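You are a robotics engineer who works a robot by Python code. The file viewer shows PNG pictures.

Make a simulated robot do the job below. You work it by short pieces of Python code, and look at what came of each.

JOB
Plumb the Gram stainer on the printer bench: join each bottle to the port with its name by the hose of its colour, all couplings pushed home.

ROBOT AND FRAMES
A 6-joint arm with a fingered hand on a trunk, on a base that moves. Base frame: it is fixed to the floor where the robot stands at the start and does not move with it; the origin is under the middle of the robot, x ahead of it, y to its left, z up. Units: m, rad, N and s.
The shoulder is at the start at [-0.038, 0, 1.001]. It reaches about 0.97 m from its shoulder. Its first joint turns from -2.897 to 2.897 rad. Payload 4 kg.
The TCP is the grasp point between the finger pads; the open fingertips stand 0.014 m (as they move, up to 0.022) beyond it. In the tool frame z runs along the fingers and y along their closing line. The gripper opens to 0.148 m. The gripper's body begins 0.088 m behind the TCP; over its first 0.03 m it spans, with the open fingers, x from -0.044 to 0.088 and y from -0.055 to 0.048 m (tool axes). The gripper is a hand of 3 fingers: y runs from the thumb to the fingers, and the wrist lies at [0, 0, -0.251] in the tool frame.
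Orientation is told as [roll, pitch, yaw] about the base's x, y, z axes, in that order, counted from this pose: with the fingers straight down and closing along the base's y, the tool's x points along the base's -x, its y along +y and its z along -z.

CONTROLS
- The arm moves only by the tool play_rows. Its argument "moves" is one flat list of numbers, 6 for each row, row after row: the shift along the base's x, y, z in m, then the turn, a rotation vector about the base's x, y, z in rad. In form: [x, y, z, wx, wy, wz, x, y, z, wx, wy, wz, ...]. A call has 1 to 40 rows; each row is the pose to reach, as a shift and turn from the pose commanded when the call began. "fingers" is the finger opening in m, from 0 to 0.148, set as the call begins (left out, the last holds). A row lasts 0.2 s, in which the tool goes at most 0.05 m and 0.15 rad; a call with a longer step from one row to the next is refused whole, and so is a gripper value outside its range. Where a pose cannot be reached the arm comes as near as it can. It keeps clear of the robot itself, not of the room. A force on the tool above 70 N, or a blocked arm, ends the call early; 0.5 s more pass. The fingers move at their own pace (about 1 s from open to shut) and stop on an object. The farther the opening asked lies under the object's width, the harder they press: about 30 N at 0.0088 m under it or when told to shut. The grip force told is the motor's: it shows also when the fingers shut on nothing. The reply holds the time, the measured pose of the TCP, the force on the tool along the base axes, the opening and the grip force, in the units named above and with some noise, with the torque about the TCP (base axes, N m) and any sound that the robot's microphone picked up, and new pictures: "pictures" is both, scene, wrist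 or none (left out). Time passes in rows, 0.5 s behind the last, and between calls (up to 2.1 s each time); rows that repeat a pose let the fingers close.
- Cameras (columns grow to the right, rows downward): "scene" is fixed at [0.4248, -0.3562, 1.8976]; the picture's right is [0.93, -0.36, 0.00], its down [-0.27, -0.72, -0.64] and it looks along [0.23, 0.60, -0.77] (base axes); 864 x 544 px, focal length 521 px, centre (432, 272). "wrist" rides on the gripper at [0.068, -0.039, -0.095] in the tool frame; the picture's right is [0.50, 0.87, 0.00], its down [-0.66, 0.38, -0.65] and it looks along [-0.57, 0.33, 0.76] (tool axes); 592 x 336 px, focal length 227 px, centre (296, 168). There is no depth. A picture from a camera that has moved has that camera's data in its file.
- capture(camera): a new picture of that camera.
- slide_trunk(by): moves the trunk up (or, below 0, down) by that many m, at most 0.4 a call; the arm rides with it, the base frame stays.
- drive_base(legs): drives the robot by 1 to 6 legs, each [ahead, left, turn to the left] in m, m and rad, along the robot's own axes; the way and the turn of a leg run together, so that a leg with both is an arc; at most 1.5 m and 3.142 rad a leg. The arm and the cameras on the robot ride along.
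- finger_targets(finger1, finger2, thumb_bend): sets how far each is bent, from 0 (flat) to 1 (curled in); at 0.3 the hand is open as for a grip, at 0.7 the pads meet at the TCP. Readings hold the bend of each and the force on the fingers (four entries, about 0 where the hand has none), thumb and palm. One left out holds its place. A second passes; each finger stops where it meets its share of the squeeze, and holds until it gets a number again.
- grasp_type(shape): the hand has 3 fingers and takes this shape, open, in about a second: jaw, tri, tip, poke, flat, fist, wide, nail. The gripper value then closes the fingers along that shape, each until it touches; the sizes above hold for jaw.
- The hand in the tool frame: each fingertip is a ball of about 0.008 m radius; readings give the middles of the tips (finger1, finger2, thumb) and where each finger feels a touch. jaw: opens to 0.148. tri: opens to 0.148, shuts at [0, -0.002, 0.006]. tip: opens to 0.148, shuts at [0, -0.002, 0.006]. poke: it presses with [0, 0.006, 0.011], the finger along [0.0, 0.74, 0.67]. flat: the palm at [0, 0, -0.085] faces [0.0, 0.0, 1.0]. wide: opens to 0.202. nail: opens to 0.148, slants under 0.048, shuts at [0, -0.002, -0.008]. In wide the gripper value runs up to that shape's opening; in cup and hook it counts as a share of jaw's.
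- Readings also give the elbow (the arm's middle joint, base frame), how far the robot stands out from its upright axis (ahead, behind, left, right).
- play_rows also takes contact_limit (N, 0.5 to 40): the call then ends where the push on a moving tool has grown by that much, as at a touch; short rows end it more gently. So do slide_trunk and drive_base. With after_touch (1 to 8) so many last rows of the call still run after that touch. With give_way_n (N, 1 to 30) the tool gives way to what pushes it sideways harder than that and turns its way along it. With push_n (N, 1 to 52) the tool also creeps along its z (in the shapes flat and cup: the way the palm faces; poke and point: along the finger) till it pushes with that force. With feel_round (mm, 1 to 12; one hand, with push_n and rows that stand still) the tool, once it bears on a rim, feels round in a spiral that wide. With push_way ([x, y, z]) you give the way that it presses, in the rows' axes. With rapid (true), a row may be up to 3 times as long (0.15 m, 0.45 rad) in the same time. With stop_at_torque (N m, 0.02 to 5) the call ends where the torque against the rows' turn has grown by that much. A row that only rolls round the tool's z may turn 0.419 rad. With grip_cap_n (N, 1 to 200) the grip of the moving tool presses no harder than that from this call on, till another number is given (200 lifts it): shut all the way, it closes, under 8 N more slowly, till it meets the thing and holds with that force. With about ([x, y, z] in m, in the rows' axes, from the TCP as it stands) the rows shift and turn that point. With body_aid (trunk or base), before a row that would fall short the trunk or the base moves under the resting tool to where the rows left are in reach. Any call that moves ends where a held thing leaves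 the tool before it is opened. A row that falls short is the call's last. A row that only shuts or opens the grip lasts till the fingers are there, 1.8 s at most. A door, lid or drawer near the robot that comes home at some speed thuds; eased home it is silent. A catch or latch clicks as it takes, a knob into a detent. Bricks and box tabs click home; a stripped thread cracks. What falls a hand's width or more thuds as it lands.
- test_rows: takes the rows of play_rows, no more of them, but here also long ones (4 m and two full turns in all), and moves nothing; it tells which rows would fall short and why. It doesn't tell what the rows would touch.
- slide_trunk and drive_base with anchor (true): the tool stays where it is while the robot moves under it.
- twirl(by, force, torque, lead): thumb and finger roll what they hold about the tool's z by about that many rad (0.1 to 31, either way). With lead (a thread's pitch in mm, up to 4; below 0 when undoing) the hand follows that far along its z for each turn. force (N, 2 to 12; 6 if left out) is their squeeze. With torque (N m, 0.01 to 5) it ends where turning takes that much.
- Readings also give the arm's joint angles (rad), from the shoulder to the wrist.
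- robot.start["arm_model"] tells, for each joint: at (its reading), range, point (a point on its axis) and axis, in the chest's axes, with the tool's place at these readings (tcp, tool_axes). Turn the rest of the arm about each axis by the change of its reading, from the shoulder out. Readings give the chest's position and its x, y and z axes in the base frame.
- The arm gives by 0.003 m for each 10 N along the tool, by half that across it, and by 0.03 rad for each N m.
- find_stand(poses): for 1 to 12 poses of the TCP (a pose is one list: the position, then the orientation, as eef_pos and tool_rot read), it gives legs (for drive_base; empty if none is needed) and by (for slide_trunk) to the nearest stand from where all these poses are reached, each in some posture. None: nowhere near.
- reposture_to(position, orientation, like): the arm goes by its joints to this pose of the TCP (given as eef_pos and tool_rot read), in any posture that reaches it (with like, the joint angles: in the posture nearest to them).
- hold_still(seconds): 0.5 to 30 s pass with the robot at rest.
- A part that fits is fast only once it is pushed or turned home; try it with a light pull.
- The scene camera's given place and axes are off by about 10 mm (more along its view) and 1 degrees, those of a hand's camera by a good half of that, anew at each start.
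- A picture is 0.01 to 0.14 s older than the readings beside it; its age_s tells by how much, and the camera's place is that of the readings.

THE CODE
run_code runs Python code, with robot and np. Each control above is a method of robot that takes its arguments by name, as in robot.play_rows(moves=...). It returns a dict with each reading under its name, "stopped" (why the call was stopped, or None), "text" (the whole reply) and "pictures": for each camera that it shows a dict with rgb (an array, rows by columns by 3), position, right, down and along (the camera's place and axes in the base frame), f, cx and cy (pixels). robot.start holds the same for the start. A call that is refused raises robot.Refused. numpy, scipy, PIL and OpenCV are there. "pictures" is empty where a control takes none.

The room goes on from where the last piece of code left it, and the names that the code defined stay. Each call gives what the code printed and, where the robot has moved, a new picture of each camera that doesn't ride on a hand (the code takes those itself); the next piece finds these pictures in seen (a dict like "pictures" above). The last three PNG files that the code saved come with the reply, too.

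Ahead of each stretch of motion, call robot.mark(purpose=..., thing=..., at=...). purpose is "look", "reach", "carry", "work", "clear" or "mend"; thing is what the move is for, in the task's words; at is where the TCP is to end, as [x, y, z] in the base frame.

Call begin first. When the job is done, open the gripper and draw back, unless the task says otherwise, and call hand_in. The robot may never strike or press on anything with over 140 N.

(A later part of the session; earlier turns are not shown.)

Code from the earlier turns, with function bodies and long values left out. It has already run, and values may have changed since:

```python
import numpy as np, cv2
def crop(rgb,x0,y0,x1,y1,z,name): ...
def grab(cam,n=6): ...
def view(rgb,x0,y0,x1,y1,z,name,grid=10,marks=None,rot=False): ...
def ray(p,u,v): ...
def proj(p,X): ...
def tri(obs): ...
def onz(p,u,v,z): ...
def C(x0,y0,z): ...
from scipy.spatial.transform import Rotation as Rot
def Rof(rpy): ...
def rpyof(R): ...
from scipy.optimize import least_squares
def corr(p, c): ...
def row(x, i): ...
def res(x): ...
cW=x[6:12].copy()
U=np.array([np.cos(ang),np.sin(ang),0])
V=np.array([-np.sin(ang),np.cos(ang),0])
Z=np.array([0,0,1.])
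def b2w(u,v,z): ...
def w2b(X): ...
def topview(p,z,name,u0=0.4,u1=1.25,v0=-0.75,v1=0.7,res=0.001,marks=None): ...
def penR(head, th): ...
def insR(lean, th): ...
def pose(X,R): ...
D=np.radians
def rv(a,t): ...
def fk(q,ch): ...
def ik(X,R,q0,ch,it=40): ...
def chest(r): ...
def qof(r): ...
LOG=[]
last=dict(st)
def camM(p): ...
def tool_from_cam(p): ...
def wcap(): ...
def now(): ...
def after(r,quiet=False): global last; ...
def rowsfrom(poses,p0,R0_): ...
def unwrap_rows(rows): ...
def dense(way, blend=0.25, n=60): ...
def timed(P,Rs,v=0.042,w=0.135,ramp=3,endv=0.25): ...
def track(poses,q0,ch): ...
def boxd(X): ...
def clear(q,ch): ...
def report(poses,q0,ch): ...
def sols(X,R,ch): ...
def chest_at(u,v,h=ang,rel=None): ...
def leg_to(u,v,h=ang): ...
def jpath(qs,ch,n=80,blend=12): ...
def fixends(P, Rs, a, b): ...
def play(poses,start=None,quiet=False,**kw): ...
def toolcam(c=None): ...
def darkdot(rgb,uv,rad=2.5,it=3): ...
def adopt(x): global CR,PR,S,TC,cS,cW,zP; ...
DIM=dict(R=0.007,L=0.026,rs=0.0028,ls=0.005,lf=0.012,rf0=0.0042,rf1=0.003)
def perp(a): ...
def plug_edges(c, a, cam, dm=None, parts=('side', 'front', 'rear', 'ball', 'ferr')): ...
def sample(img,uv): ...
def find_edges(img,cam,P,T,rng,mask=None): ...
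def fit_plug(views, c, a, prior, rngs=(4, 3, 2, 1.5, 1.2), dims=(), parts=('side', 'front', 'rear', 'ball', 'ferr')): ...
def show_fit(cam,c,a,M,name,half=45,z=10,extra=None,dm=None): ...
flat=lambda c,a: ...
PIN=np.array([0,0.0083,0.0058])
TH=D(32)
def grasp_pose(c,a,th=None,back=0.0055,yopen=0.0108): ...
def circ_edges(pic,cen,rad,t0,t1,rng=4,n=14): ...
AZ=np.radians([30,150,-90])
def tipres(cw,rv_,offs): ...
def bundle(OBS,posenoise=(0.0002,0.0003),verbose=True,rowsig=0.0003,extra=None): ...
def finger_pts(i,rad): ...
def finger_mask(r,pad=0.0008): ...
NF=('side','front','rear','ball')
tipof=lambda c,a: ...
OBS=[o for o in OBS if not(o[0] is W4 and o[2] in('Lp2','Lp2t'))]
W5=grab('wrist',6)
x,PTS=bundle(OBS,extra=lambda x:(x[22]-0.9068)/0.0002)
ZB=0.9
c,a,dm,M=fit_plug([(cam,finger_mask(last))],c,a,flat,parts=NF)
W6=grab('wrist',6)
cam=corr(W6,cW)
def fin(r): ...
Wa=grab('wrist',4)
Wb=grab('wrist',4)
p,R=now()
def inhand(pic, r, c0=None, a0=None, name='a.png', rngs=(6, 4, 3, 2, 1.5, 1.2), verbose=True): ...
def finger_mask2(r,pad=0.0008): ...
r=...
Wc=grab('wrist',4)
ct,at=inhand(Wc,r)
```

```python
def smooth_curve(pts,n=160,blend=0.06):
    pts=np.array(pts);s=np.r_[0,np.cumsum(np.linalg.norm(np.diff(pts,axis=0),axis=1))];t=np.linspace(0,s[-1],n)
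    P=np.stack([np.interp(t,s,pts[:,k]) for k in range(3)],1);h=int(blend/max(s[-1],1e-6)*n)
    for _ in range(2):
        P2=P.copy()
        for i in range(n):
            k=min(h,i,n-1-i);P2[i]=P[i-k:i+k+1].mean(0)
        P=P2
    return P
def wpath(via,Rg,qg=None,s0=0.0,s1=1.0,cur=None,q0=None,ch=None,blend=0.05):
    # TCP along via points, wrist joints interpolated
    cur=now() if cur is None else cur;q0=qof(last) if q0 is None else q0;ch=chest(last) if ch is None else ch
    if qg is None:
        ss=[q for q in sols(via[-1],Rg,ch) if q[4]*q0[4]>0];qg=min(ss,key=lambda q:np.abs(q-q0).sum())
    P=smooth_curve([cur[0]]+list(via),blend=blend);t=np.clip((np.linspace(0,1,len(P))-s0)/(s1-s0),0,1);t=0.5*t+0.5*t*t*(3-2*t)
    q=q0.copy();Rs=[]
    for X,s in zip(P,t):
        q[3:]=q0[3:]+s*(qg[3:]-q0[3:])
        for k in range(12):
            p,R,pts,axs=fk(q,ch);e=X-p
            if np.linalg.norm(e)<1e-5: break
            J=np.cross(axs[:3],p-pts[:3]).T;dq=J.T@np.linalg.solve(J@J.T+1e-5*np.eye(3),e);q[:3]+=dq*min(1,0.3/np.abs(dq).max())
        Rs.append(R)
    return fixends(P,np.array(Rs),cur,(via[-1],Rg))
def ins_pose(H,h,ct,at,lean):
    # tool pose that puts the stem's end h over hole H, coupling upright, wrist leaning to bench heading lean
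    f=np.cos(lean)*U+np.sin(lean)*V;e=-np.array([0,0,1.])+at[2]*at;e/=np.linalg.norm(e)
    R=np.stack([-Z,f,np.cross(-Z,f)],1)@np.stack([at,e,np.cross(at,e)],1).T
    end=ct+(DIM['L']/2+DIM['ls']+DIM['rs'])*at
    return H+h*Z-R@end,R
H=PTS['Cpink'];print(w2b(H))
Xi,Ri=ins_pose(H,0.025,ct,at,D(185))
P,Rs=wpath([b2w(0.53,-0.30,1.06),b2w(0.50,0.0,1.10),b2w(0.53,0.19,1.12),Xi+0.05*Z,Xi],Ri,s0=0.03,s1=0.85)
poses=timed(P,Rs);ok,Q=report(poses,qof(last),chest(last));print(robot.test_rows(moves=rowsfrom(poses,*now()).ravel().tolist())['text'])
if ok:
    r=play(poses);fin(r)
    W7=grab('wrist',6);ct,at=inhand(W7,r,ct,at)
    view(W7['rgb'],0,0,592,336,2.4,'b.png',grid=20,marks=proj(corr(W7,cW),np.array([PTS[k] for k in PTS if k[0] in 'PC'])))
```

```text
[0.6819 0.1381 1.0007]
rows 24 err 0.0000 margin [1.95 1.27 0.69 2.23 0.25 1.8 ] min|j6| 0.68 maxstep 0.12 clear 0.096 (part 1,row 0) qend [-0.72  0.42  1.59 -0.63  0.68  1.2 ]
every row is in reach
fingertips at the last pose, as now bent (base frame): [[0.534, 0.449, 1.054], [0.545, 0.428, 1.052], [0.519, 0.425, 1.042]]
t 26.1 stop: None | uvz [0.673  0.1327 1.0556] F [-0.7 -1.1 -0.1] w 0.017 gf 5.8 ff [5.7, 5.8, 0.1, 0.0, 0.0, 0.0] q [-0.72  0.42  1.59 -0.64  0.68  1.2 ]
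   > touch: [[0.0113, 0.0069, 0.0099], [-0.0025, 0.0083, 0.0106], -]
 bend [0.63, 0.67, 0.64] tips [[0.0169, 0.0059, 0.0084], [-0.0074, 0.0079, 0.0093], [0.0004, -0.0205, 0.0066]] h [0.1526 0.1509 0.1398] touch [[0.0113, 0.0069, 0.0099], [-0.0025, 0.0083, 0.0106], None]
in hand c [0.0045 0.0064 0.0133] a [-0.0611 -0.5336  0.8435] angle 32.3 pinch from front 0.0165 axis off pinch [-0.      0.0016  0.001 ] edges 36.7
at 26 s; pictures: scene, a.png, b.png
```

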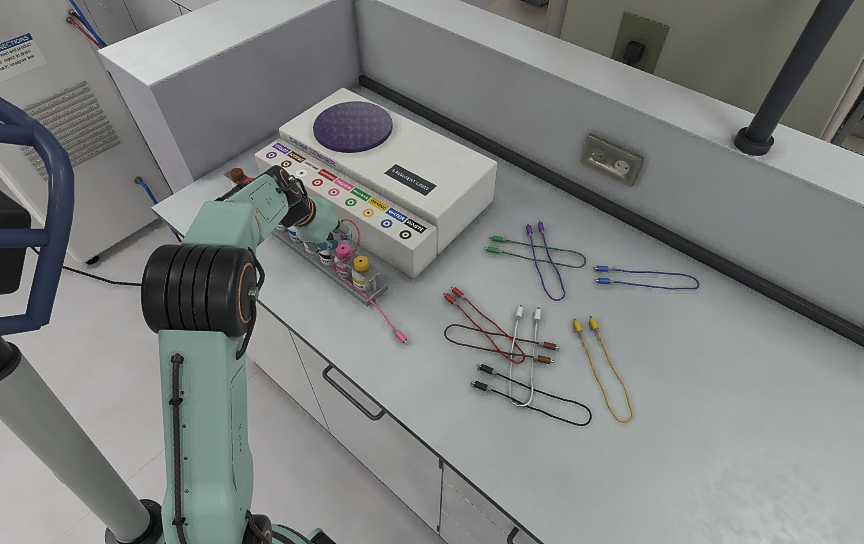

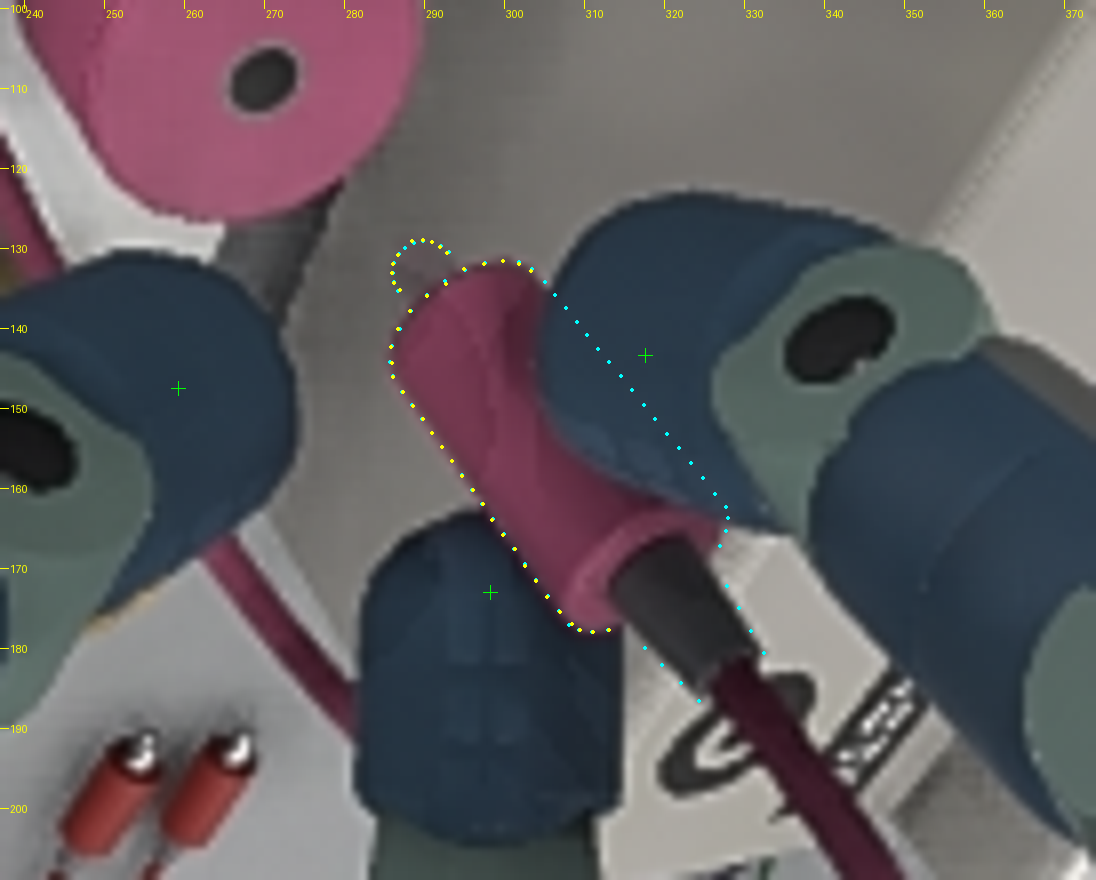

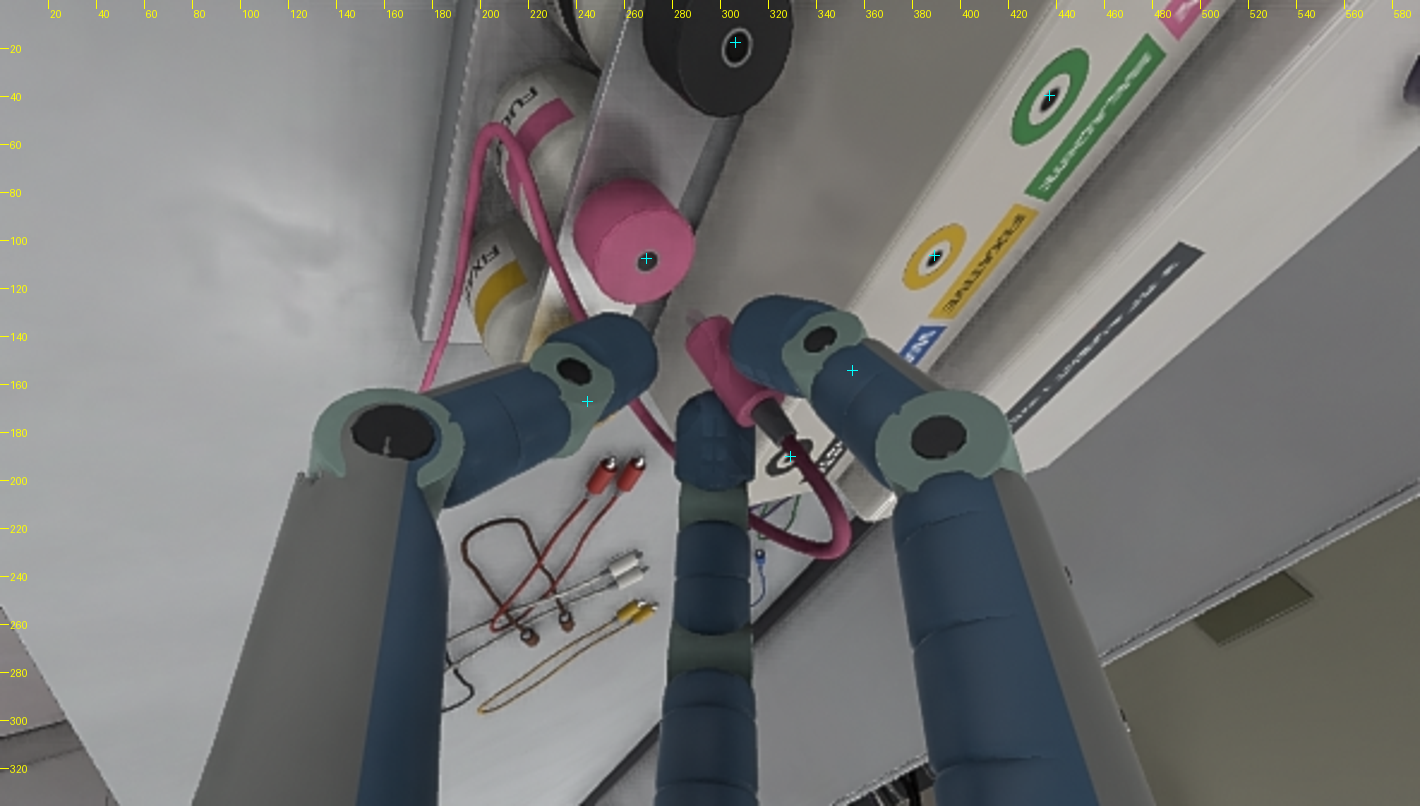

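```python
def fit_circles(cam,X,radii,mask=None,rngs=(4,2.5,1.5,1.2),free_r=False,n=28):
    img=cam['rgb'].astype(float);X=np.array(X,float);radii=np.array(radii,float);ts=np.linspace(0,2*np.pi,n,endpoint=False)
    E1=np.stack([np.cos(ts),np.sin(ts),0*ts],1);T=np.tile(np.stack([-np.sin(ts),np.cos(ts),0*ts],1),(len(radii),1))
    pts=lambda X,rr:np.vstack([X+r_*E1 for r_ in rr])
    for rng in rngs:
        E,nn,w=find_edges(img,cam,pts(X,radii),T,rng,mask)
        def res(y):
            e=((proj(cam,pts(X+np.r_[y[:2],0]*1e-3,radii+y[2:]*1e-3))-E)*nn).sum(1)/(0.25*rng)
            return np.r_[w*np.sign(e)*np.sqrt(np.log1p(e**2)),y[2:]/(2 if free_r else 0.05),y[:2]/20]
        y=least_squares(res,np.zeros(2+len(radii))).x;X=X+np.r_[y[:2],0]*1e-3
        if free_r: radii=radii+y[2:]*1e-3
    e=((proj(cam,pts(X,radii))-E)*nn).sum(1)
    return X,radii,(E,w,e,proj(cam,pts(X,radii)))
cam=corr(W7,cW);mk=finger_mask2(last);marks=[]
for k,rr in [('Cpink',[0.0032,0.0165]),('Cblack',[0.0033]),('Pyellow',[0.007,0.014]),('Pgreen',[0.007,0.014])]:
    X,rr,(E,w,e,uv)=fit_circles(cam,PTS[k],rr,mk,free_r=True);print(k,w2b(X-PTS[k])*1e3,rr,w.sum(),np.sqrt(np.average(e**2,weights=w)));marks+=list(uv)
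    OBS.append((W7,'W',k,proj(cam,X),0.25))
view(W7['rgb'],230,0,480,140,5.5,'a.png',marks=marks)
S7=grab('scene',4);view(S7['rgb'],280,180,460,360,6,'b.png')
```

```text
Cpink [ 0.7442 -0.7987  0.    ] [0.0031 0.0156] 54.32483967755475 0.2934605498069016
Cblack [ 1.1171 -0.6637  0.    ] [0.0031] 28.0 0.10998970595517416
Pyellow [ 1.4218 -1.0936  0.    ] [0.0073 0.0139] 56.0 0.1177556101249993
Pgreen [ 1.736  -0.6653  0.    ] [0.0074 0.014 ] 56.0 0.10382246589256378
at 26 s; pictures: a.png, b.png
```

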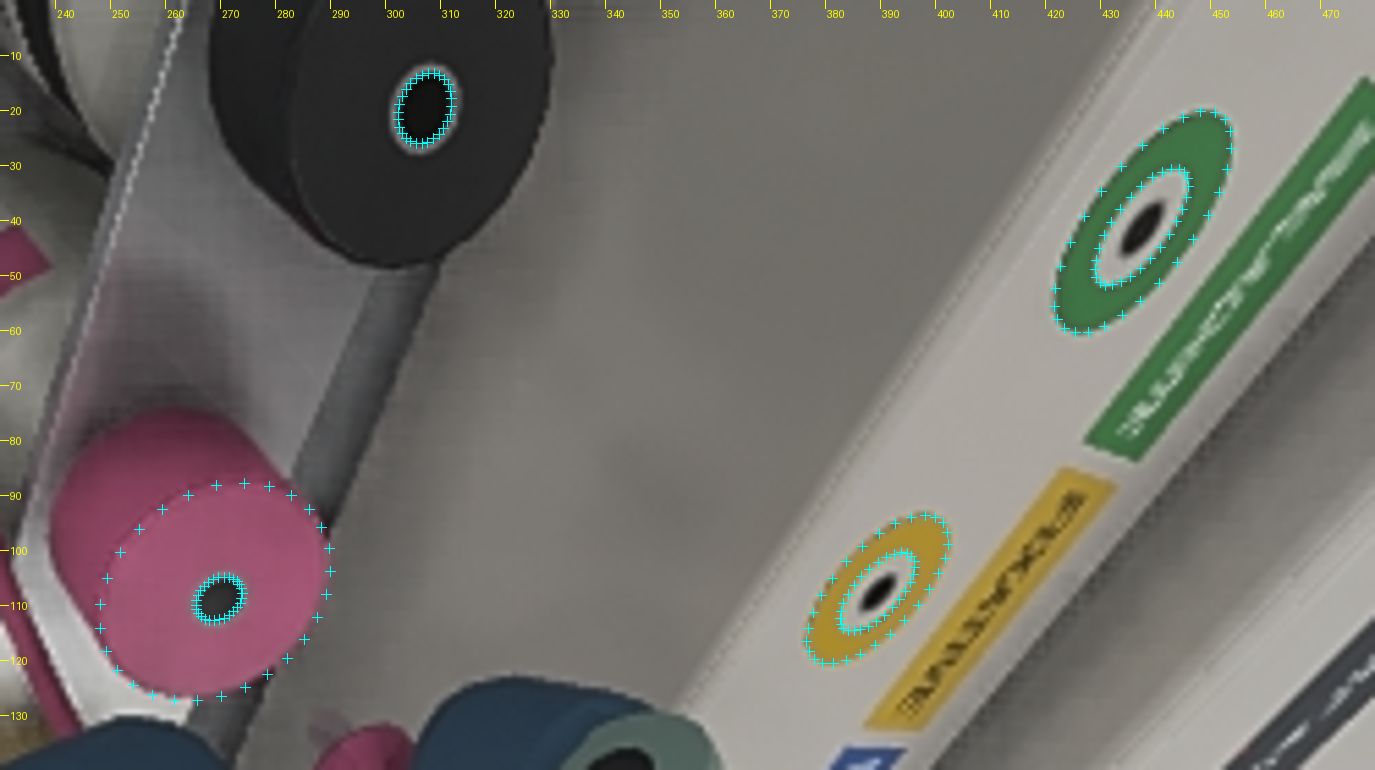

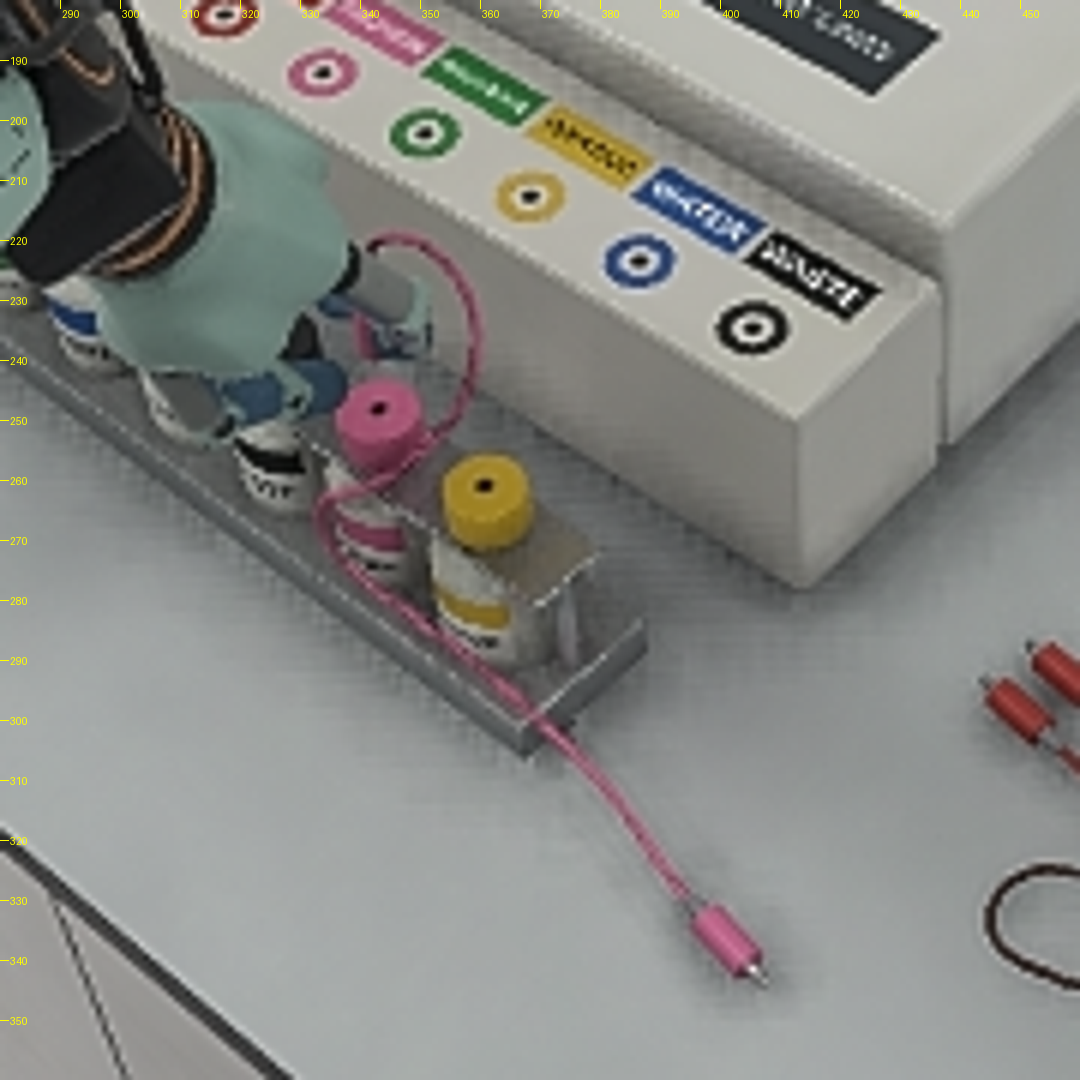

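```python
x,PTS=bundle(OBS,extra=lambda x:(x[22]-0.9068)/0.0002);adopt(x)
ct,at=inhand(W7,last,ct,at,name=None,rngs=(2,1.5,1.2))
cam=corr(W7,cW);H,_,_=fit_circles(cam,PTS['Cpink'],[0.0031,0.0156],mk);print(w2b(H),w2b(H-PTS['Cpink']))
Xi,Ri=ins_pose(H,0.003,ct,at,D(185))
poses=timed(*dense([now(),(Xi+0.008*Z,Ri),(Xi,Ri)]),v=0.012)
r=play(poses);fin(r)
W8=grab('wrist',6);ct,at=inhand(W8,r,ct,at,name=None,rngs=(2,1.5,1.2));p,R=now();cam=corr(W8,cW)
END=DIM['L']/2+DIM['ls']+DIM['rs']
H2,_,(E,w,e,uv)=fit_circles(cam,H,[0.0031,0.0156],finger_mask2(r),rngs=(1.5,1.2))
print('end-H',w2b(p+R@(ct+END*at)-H)*1e3,'axis',w2b(R@at),'H2-H',w2b(H2-H)*1e3)
show_fit(cam,p+R@ct,R@at,None,'a.png',half=45,z=10,extra=[H,H+0.003*Z])
```

```text
rms 0.44601287473674056
cS [ 0.005  -0.0034  0.0099 -0.0277  0.0169  0.0173] cW [ 0.003  -0.0041  0.0002  0.0001 -0.0101  0.0084]
PR [0.5685 0.6102 1.0137 0.5204 0.0568] CR [0.4628 0.5902 1.0012 0.4726 0.0567] zP [ 0.9068  0.0102 -0.0038]
sd [0.0021 0.0026 0.0013 0.0021 0.0019 0.0012 0.0002 0.0004 0.0004 0.0007 0.0008 0.001  0.0006 0.0005 0.0005 0.0017 0.0001 0.0006 0.0005 0.0006 0.0018
 0.0001 0.0002]
pose [0.0002 0.0003 0.0002 0.0001 0.0001 0.0001]
in hand c [0.0045 0.0063 0.0132] a [-0.0615 -0.5333  0.8437] angle 32.3 pinch from front 0.0165 axis off pinch [-0.      0.0016  0.001 ] edges 36.7
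[0.6823 0.1375 1.0012] [ 0.0001 -0.0001  0.    ]
t 27.3 stop: None | uvz [0.668  0.1322 1.0342] F [-0.6  0.5 -0.1] w 0.017 gf 5.4 ff [5.7, 5.8, 0.0, 0.0, 0.1, 0.1] q [-0.73  0.43  1.66 -0.78  0.61  1.32]
   > touch: [[0.0119, 0.0075, 0.0101], [-0.0022, 0.0077, 0.0101], -]
 bend [0.63, 0.67, 0.64] tips [[0.0169, 0.0059, 0.0084], [-0.0074, 0.0079, 0.0093], [0.0004, -0.0205, 0.0066]] h [0.1313 0.1301 0.1177] touch [[0.0119, 0.0075, 0.0101], [-0.0022, 0.0077, 0.0101], None]
in hand c [0.0045 0.0063 0.0132] a [-0.0493 -0.5495  0.8341] angle 33.4 pinch from front 0.0164 axis off pinch [-0.0001  0.0016  0.0011] edges 41.8
end-H [-2.3183 -0.2912  3.5212] axis [-0.0204  0.0112 -0.9997] H2-H [-0.4915 -1.302   0.    ]
at 27 s; pictures: scene, a.png
```

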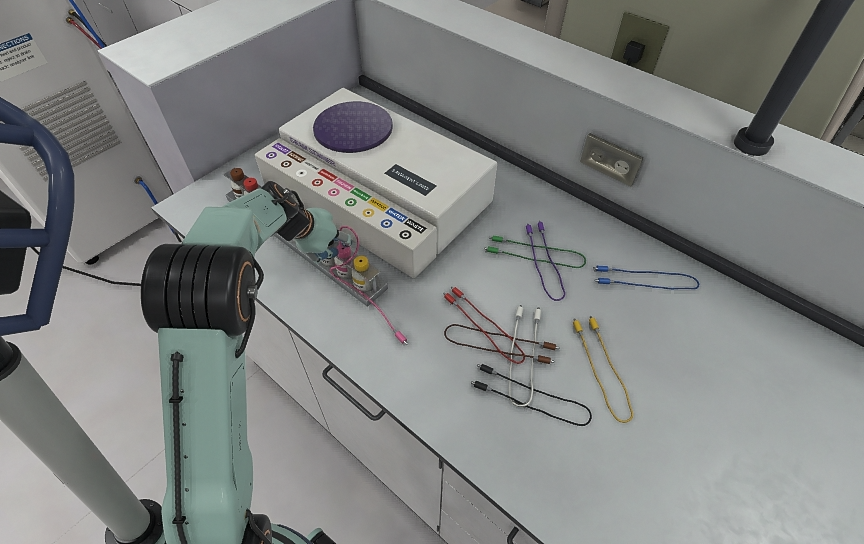

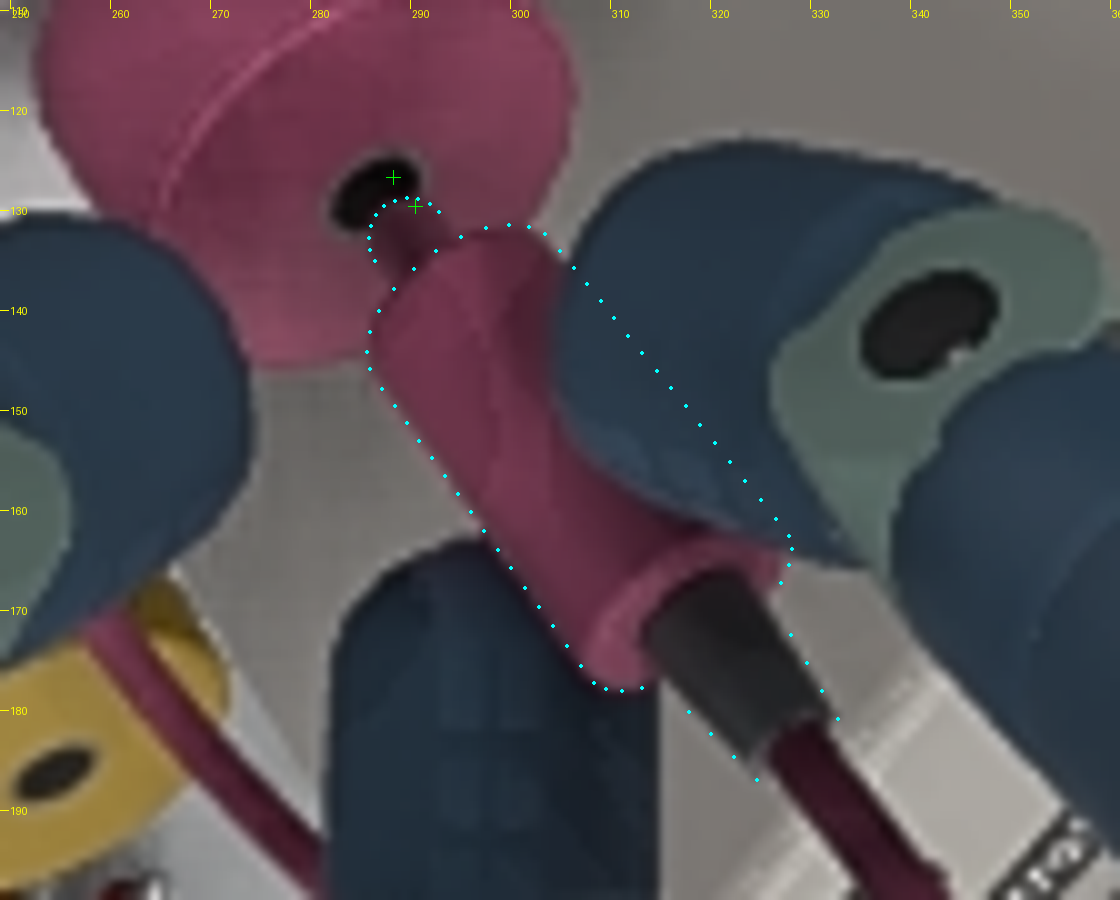

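```python
mk=finger_mask2(last);marks=[]
for k,rr in [('Cpink',[0.0031,0.0156]),('Cyellow',[0.0031]),('Cblack',[0.0031]),('Pyellow',[0.0074,0.014]),('Pgreen',[0.0074,0.014]),('Pblack',[0.0074,0.014])]:
    X,rr,(E,w,e,uv)=fit_circles(cam,PTS[k],rr,mk);print(k,w2b(X-PTS[k])*1e3,proj(cam,X)-proj(cam,PTS[k]),w.sum().round(1),np.sqrt(np.average(e**2,weights=w+1e-9)).round(2));marks+=list(uv)
view(W8['rgb'],150,0,550,230,3.5,'a.png',grid=20,marks=marks)
for rr,w in LOG[-8:]:
    p_,R_=tool_from_cam(w);pf,Rf,_,_=fk(qof(rr),chest(rr));print(rr['clock'],w2b(p_),w2b(np.array(rr['eef_pos'])-p_)*1e3,w2b(pf-p_)*1e3,rr['robot x, y, heading'])
for i in range(3): w=robot.capture(camera='wrist');print(w['text'],w['taken'],w['pictures']['wrist']['position'])
print('commanded',w2b(Xi),Rot.from_matrix(R@Ri.T).as_rotvec())
```

```text
Cpink [-0.545  -1.5932  0.    ] [-1.7211  1.9146] 43.9 0.44
Cyellow [-0.8427 -1.4898  0.    ] [-1.6137  1.364 ] 28.0 0.07
Cblack [-0.4168 -1.239   0.    ] [-1.8542  2.1947] 28.0 0.11
Pyellow [-0.3176 -1.3049  0.    ] [-1.2146  1.1768] 56.0 0.15
Pgreen [-0.0438 -1.0849  0.    ] [-1.2608  1.4118] 56.0 0.13
Pblack [-1.2764 -0.8857  0.    ] [-1.1112  0.6301] 48.2 0.29
13.0 [ 0.5564 -0.3878  0.9215] [-0.2092 -1.3746  0.2464] [-0.0438 -1.5711 -0.5975] [0.2451, -0.1237, 0.486]
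13.7 [ 0.5558 -0.3892  0.9188] [ 1.0122 -0.0894 -0.6324] [-0.0317 -0.3462  0.7079] [0.2451, -0.1237, 0.486]
16.1 [ 0.5554 -0.3891  0.9188] [ 0.9414 -0.3868 -0.9219] [ 0.2693 -0.7297  0.5367] [0.2451, -0.1237, 0.486]
18.1 [ 0.5549 -0.3883  0.9168] [ 0.716  -1.0518  1.7924] [ 0.3188 -0.5984  0.545 ] [0.2451, -0.1237, 0.486]
19.2 [ 0.5553 -0.3878  0.9164] [-0.2229 -1.4123  0.739 ] [-0.8623 -1.2615 -0.1972] [0.245, -0.1237, 0.486]
20.8 [ 0.5556 -0.3888  0.9736] [ 0.342  -0.7852  2.6313] [-0.35    0.3599  1.0725] [0.2451, -0.1237, 0.486]
26.1 [0.673  0.1327 1.0556] [0.0746 1.1237 0.8739] [-1.8449  0.6031  1.9854] [0.2451, -0.1237, 0.486]
27.3 [0.668  0.1322 1.0342] [-1.0451  1.0271  1.4962] [-0.7727  1.1375  0.8965] [0.2451, -0.1237, 0.486]
taken  [0.4263 0.4462 1.0977]
taken  [0.4263 0.4462 1.0977]
taken  [0.4263 0.4462 1.0977]
commanded [0.6699 0.1327 1.0337] [-0.0018  0.001   0.0011]
at 27 s; pictures: a.png
```

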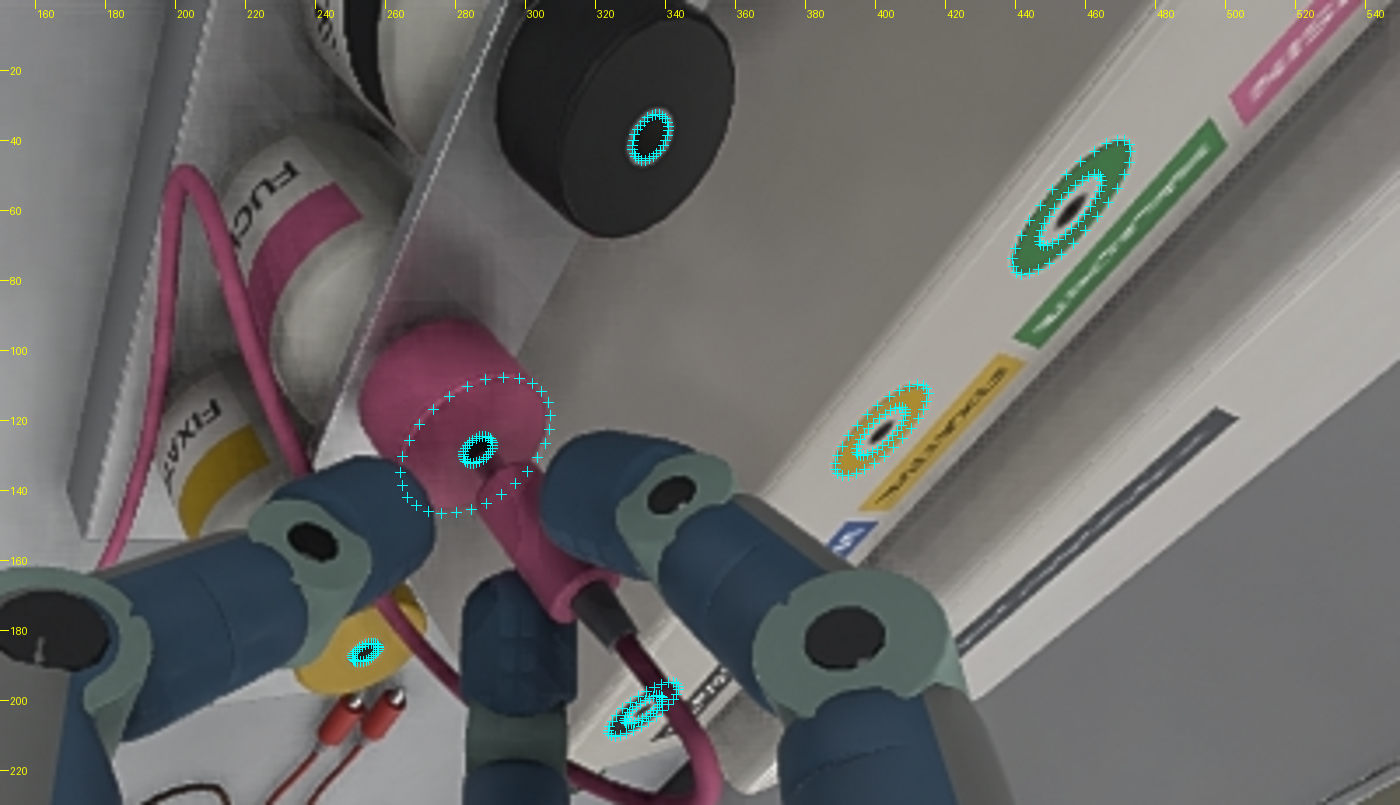

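```python
for k,rr in [('Cpink',[0.0156]),('Cyellow',[0.0031]),('Cblack',[0.0031]),('Pyellow',[0.0074,0.014]),('Pgreen',[0.0074,0.014])]:
    X,rr,_=fit_circles(cam,PTS[k],rr,mk);OBS.append((W8,'W',k,proj(cam,X),0.25))
BEN=lambda x:(x[22]-0.9068)/0.0002
x,PTS=bundle(OBS,posenoise=(0.001,0.001),extra=BEN);adopt(x)
TAKEN=set()
def locate(pic,r,keys=None,rngs=(5,3,1.5,1.2),init=None,verbose=True,skip=()):
    # refine the wrist camera's pose on the sockets; returns camera, tool position, tool axes
    img=pic['rgb'].astype(float);mk=finger_mask2(r);c0=corr(pic,cW);y=np.zeros(6) if init is None else np.array(init,float)
    ts=np.linspace(0,2*np.pi,24,endpoint=False);E1=np.stack([np.cos(ts),np.sin(ts),0*ts],1);T1=np.stack([-np.sin(ts),np.cos(ts),0*ts],1)
    P=[];T=[];big=[]
    for k in (keys or [k for k in PTS if k[0] in 'PC']):
        X=PTS[k];d=X-c0['position']
        if k in skip or d@c0['along']<0.03 or np.linalg.norm(d)>0.3: continue
        uv=proj(c0,X)
        if not(0<uv[0]<592 and 0<uv[1]<336): continue
        rr=([0.0156] if k[0]=='C' else [0.014])+([] if k in TAKEN else ([0.0031] if k[0]=='C' else [0.0074]))
        for r_ in rr: P.append(X+r_*E1);T.append(T1);big.append(np.full(24,r_>0.01 or k[0]=='P'))
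    P=np.vstack(P);T=np.vstack(T);big=np.concatenate(big)
    for rng in rngs:
        E,nn,w=find_edges(img,corr(c0,y),P,T,rng,mk)
        if rng>3: w=w*np.where(big,1,0.3)
        def res(y):
            e=((proj(corr(c0,y),P)-E)*nn).sum(1)/(0.25*rng)
            return np.r_[w*np.sign(e)*np.sqrt(np.log1p(e**2))*0.7,y[:3]/0.0015,y[3:]/0.0015]
        y=least_squares(res,y,x_scale=1e-3).x
    cam=corr(c0,y);e=((proj(cam,P)-E)*nn).sum(1)
    tc=toolcam();R=camM(cam)@camM(tc).T;p=cam['position']-R@tc['position']
    if verbose: print('locate: shift',w2b(p-tool_from_cam(pic)[0]).round(4)*1e3,'rot',(y[3:]*1e3).round(1),'edges',int(w.sum()),'med err %.2f'%np.median(np.abs(e[w>0.5])))
    cam['marks']=proj(cam,P)
    return cam,p,R
cam,p,R=locate(W8,last);ct,at=inhand(W8,last,ct,at,name=None,rngs=(2,1.5,1.2));H=PTS['Cpink']
off=p+R@(ct+END*at)-H;print('end-H',w2b(off)*1e3,w2b(R@at))
robot.mark(purpose='work',thing='pink coupling into the FUCHSIN bottle',at=(p-off-0.0095*Z).tolist())
d=-off*[1,1,0]
r=after(robot.play_rows(moves=np.r_[d-0.001*Z,0,0,0].tolist()))
W9=grab('wrist',4);cam,p,R=locate(W9,r);ct,at=inhand(W9,r,ct,at,name=None,rngs=(2,1.5,1.2));off=p+R@(ct+END*at)-H;print('end-H',w2b(off)*1e3,w2b(R@at))
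show_fit(cam,p+R@ct,R@at,None,'a.png',half=45,z=10,extra=[H])
```

```text
rms 0.39620930657928527
cS [ 0.005  -0.0031  0.0102 -0.0275  0.0166  0.0162] cW [ 0.0029 -0.0042  0.0006 -0.0006 -0.0088  0.0074]
PR [0.568  0.61   1.0138 0.5215 0.0568] CR [0.4624 0.5899 1.0013 0.4736 0.0567] zP [ 0.9068  0.0102 -0.0036]
sd [0.0025 0.0029 0.0017 0.0025 0.0023 0.0016 0.0003 0.0004 0.0005 0.0014 0.0014 0.0015 0.001  0.0009 0.0007 0.0024 0.0001 0.0009 0.0009 0.0007 0.0024
 0.0001 0.0002]
pose [0.0009 0.0009 0.0015 0.0002 0.0004 0.0005]
locate: shift [ 0.3  1.3 -0. ] rot [-1.4  0.5 -0.6] edges 257 med err 0.17
in hand c [0.0045 0.0064 0.0133] a [-0.053  -0.5468  0.8356] angle 33.2 pinch from front 0.0165 axis off pinch [-0.0001  0.0017  0.0011] edges 41.8
end-H [-1.2142  0.803   3.3632] [-0.0167  0.0062 -0.9998]
t 27.9 stop: None | uvz [0.6697 0.1315 1.035 ] F [-0.9 -0.1  0.2] w 0.017 gf 5.7 ff [5.7, 5.7, 0.1, 0.0, 0.1, 0.0] q [-0.73  0.43  1.66 -0.78  0.6   1.32]
   > touch: [[0.0119, 0.0067, 0.0103], [-0.0025, 0.0078, 0.0092], -]
locate: shift [-0.4  0.9 -1.9] rot [-1.7  0.1 -1. ] edges 261 med err 0.15
in hand c [0.0045 0.0065 0.0133] a [-0.052  -0.5504  0.8333] angle 33.4 pinch from front 0.0164 axis off pinch [-0.0001  0.0018  0.0012] edges 41.6
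end-H [-0.2961 -0.2578  2.342 ] [-0.0213  0.0077 -0.9997]
at 28 s; pictures: scene, a.png
```

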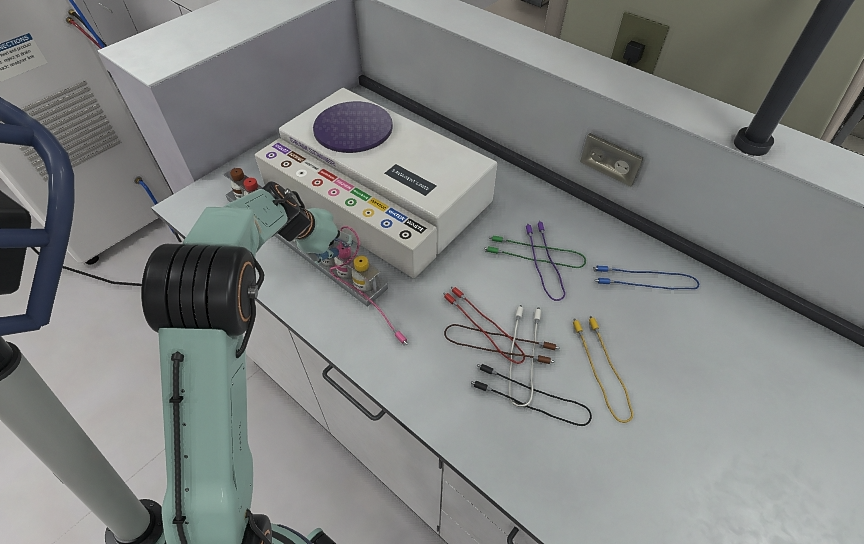

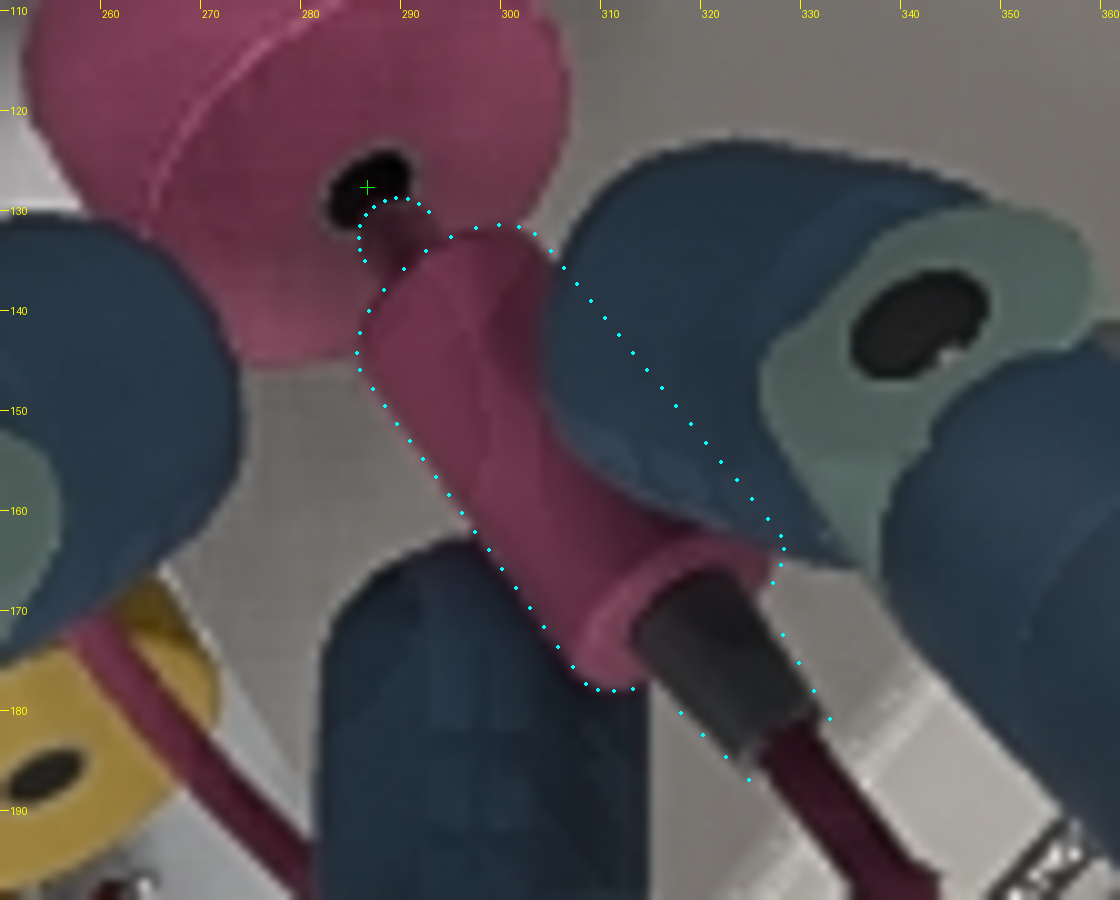

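```python
def state(name='a.png',rngs=(3,2,1.5,1.2),n=4,parts=None):
    global ct,at,cam,p,R,off,Wn
    Wn=grab('wrist',n);cam,p,R=locate(Wn,last,skip=SKIP);ct,at=inhand(Wn,last,ct,at,name=None,rngs=rngs);off=p+R@(ct+END*at)-H
    print('end-H',(w2b(off)*1e3).round(2),'axis',w2b(R@at).round(3),'tool-H',(w2b(p-H)*1e3).round(1))
    if name: show_fit(cam,p+R@ct,R@at,None,name,half=45,z=9,extra=[H])
SKIP=('Cpink',)
d=-off*[1,1,0]
rows=[np.r_[d-h*Z,0,0,0] for h in (0.002,0.004,0.006,0.008,0.010,0.012)]
r=after(robot.play_rows(moves=np.ravel(rows).tolist(),contact_limit=3.0));fin(r);state()
```

```text
t 29.1 stop: stopped in row 4: the force on the tool changed by as much as was asked; the commanded pose now lies on the row's line, as far along as the tool got | uvz [0.669  0.1328 1.0308] F [ 0.3 -0.7  0.1] w 0.0177 gf 6.1 ff [6.4, 5.9, 0.1, 0.0, 0.0, 0.1] q [-0.73  0.44  1.66 -0.79  0.6   1.33]
   > touch: [[0.0119, 0.009, 0.0093], [-0.0017, 0.0078, 0.0097], -]
 bend [0.63, 0.67, 0.64] tips [[0.0177, 0.0066, 0.0101], [-0.0074, 0.0079, 0.0093], [0.0004, -0.0205, 0.0066]] h [0.1269 0.1267 0.1144] touch [[0.0119, 0.009, 0.0093], [-0.0017, 0.0078, 0.0097], None]
locate: shift [ 0.2  0.3 -1. ] rot [-0.3  0.4 -1. ] edges 223 med err 0.12
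in hand c [0.0048 0.0067 0.0133] a [-0.0566 -0.5611  0.8258] angle 34.2 pinch from front 0.0158 axis off pinch [-0.0002  0.0013  0.0009] edges 39.5
end-H [-0.48  0.65 -0.9 ] axis [-0.034  0.003 -0.999] tool-H [-12.5  -4.5  28.5]
at 29 s; pictures: scene, a.png
```

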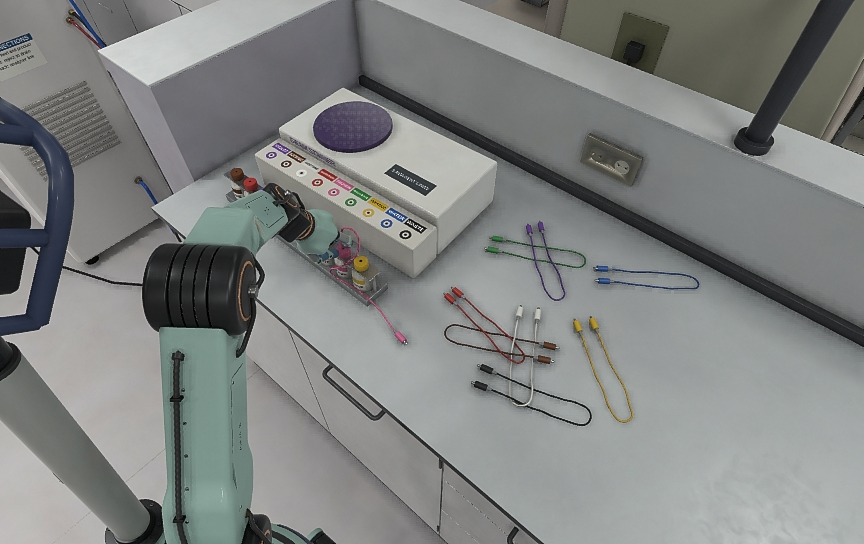

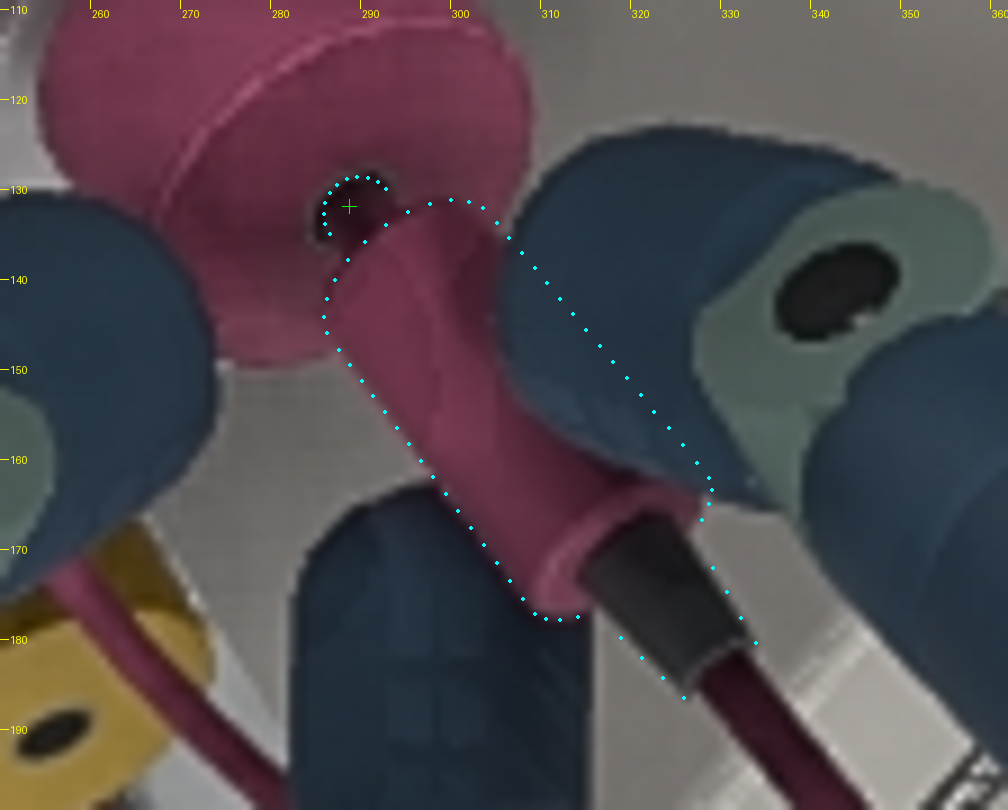

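```python
rows=[np.r_[-h*Z,0,0,0] for h in (0.0015,0.003,0.0045,0.006)]
r=after(robot.play_rows(moves=np.ravel(rows).tolist(),contact_limit=7.0));fin(r);print(r['torque']);state()
```

```text
t 30.2 stop: None | uvz [0.6692 0.1333 1.0285] F [-1.   0.5  6.3] w 0.018 gf 6.3 ff [7.0, 6.5, 0.1, 0.0, 0.1, 0.0] q [-0.73  0.44  1.67 -0.8   0.59  1.34]
   > touch: [[0.0135, 0.0073, 0.0104], [-0.0007, 0.0089, 0.0102], -]
 bend [0.63, 0.67, 0.64] tips [[0.0177, 0.0066, 0.0101], [-0.0066, 0.0087, 0.0088], [0.0004, -0.0205, 0.0066]] h [0.1246 0.1253 0.112 ] touch [[0.0135, 0.0073, 0.0104], [-0.0007, 0.0089, 0.0102], None]
[0.06, -0.06, -0.01]
locate: shift [-0.2 -0.3 -1. ] rot [-0.9 -0.1 -1.9] edges 224 med err 0.13
in hand c [0.0053 0.0077 0.0123] a [-0.105  -0.5318  0.8403] angle 32.3 pinch from front 0.0149 axis off pinch [-0.      0.0013  0.0008] edges 39.1
end-H [ 0.4  -0.08 -1.79] axis [ 0.001 -0.043 -0.999] tool-H [-12.8  -4.7  26.1]
at 30 s; pictures: scene, a.png
```

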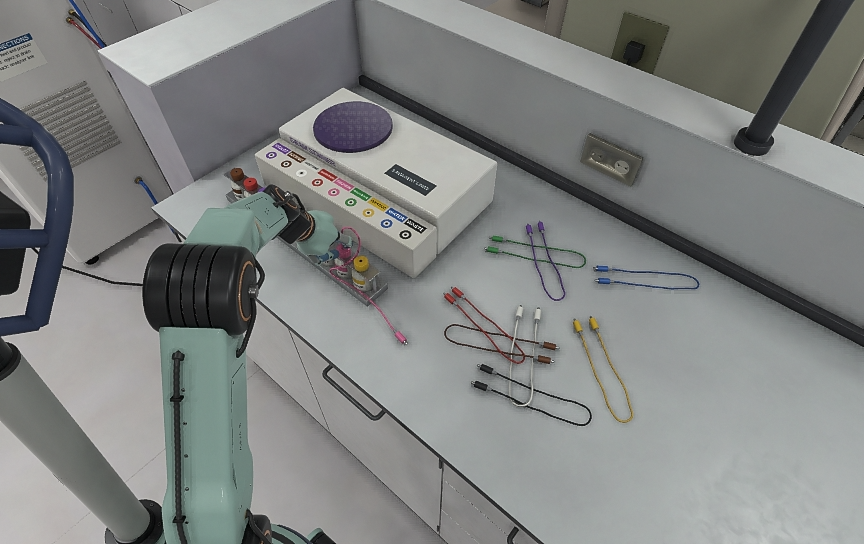

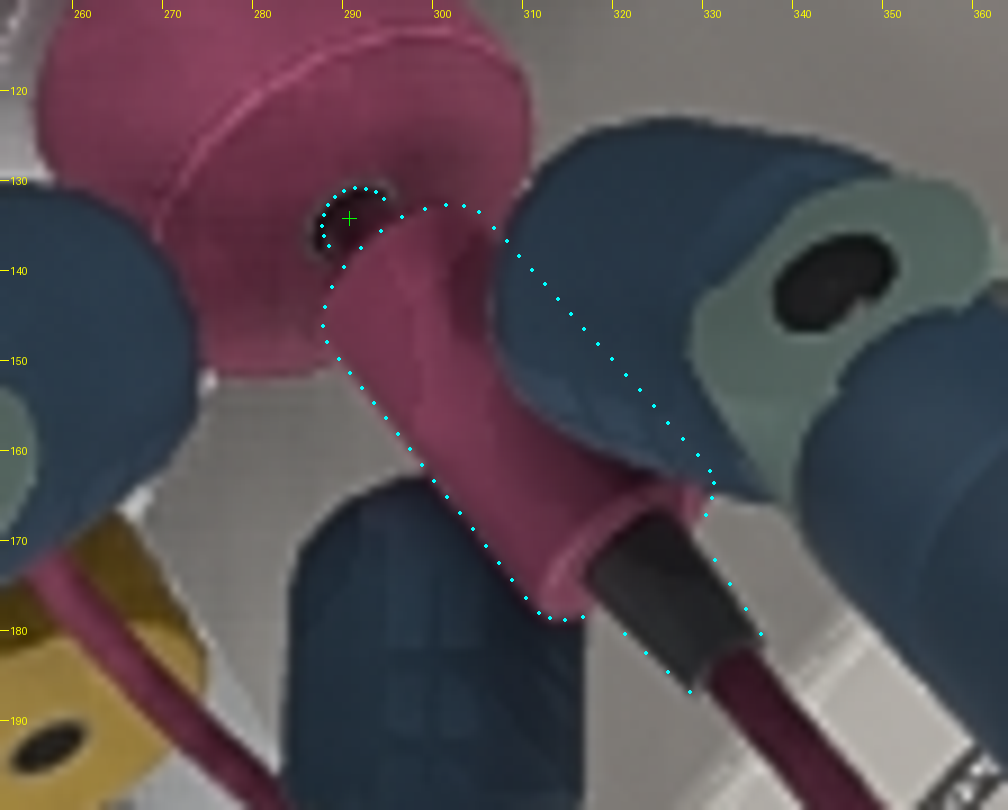

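```python
NF=('side','front','rear')
Wn=grab('wrist',12);cam,p,R=locate(Wn,last,skip=SKIP);c_,a_=inhand(Wn,last,ct,at,name=None,rngs=(2,1.5,1.2));print(w2b(p+R@(c_+END*a_)-H)*1e3,w2b(R@a_))
c9,a9=inhand(W9,LOG[-3][0],ct,at,name=None,rngs=(3,2,1.5,1.2))
X,_,_=fit_circles(cam,H,[0.0156],finger_mask2(last),rngs=(2,1.2));print('cap moved',w2b(X-H)*1e3)
g=(255*(Wn['rgb']/255.)**0.55).astype(np.uint8);view(g,260,105,330,160,18,'a.png')
g=(255*(W9['rgb']/255.)**0.55).astype(np.uint8);view(g,260,105,330,160,18,'b.png')
g=(255*(W8['rgb']/255.)**0.55).astype(np.uint8);view(g,310,15,365,60,20,'c.png')
```

```text
locate: shift [-0.2 -0.3 -1. ] rot [-1.  -0.  -1.9] edges 224 med err 0.13
in hand c [0.0052 0.0077 0.0125] a [-0.1152 -0.5149  0.8495] angle 31.2 pinch from front 0.0151 axis off pinch [-0.      0.0013  0.0008] edges 29.1
[ 0.8736 -0.354  -1.9164] [ 0.0197 -0.0532 -0.9984]
in hand c [0.0045 0.0065 0.0133] a [-0.0737 -0.5191  0.8516] angle 31.4 pinch from front 0.0165 axis off pinch [0.     0.0017 0.001 ] edges 31.2
cap moved [ 0.6424 -0.4735  0.    ]
at 30 s; pictures: a.png, b.png, c.png
```

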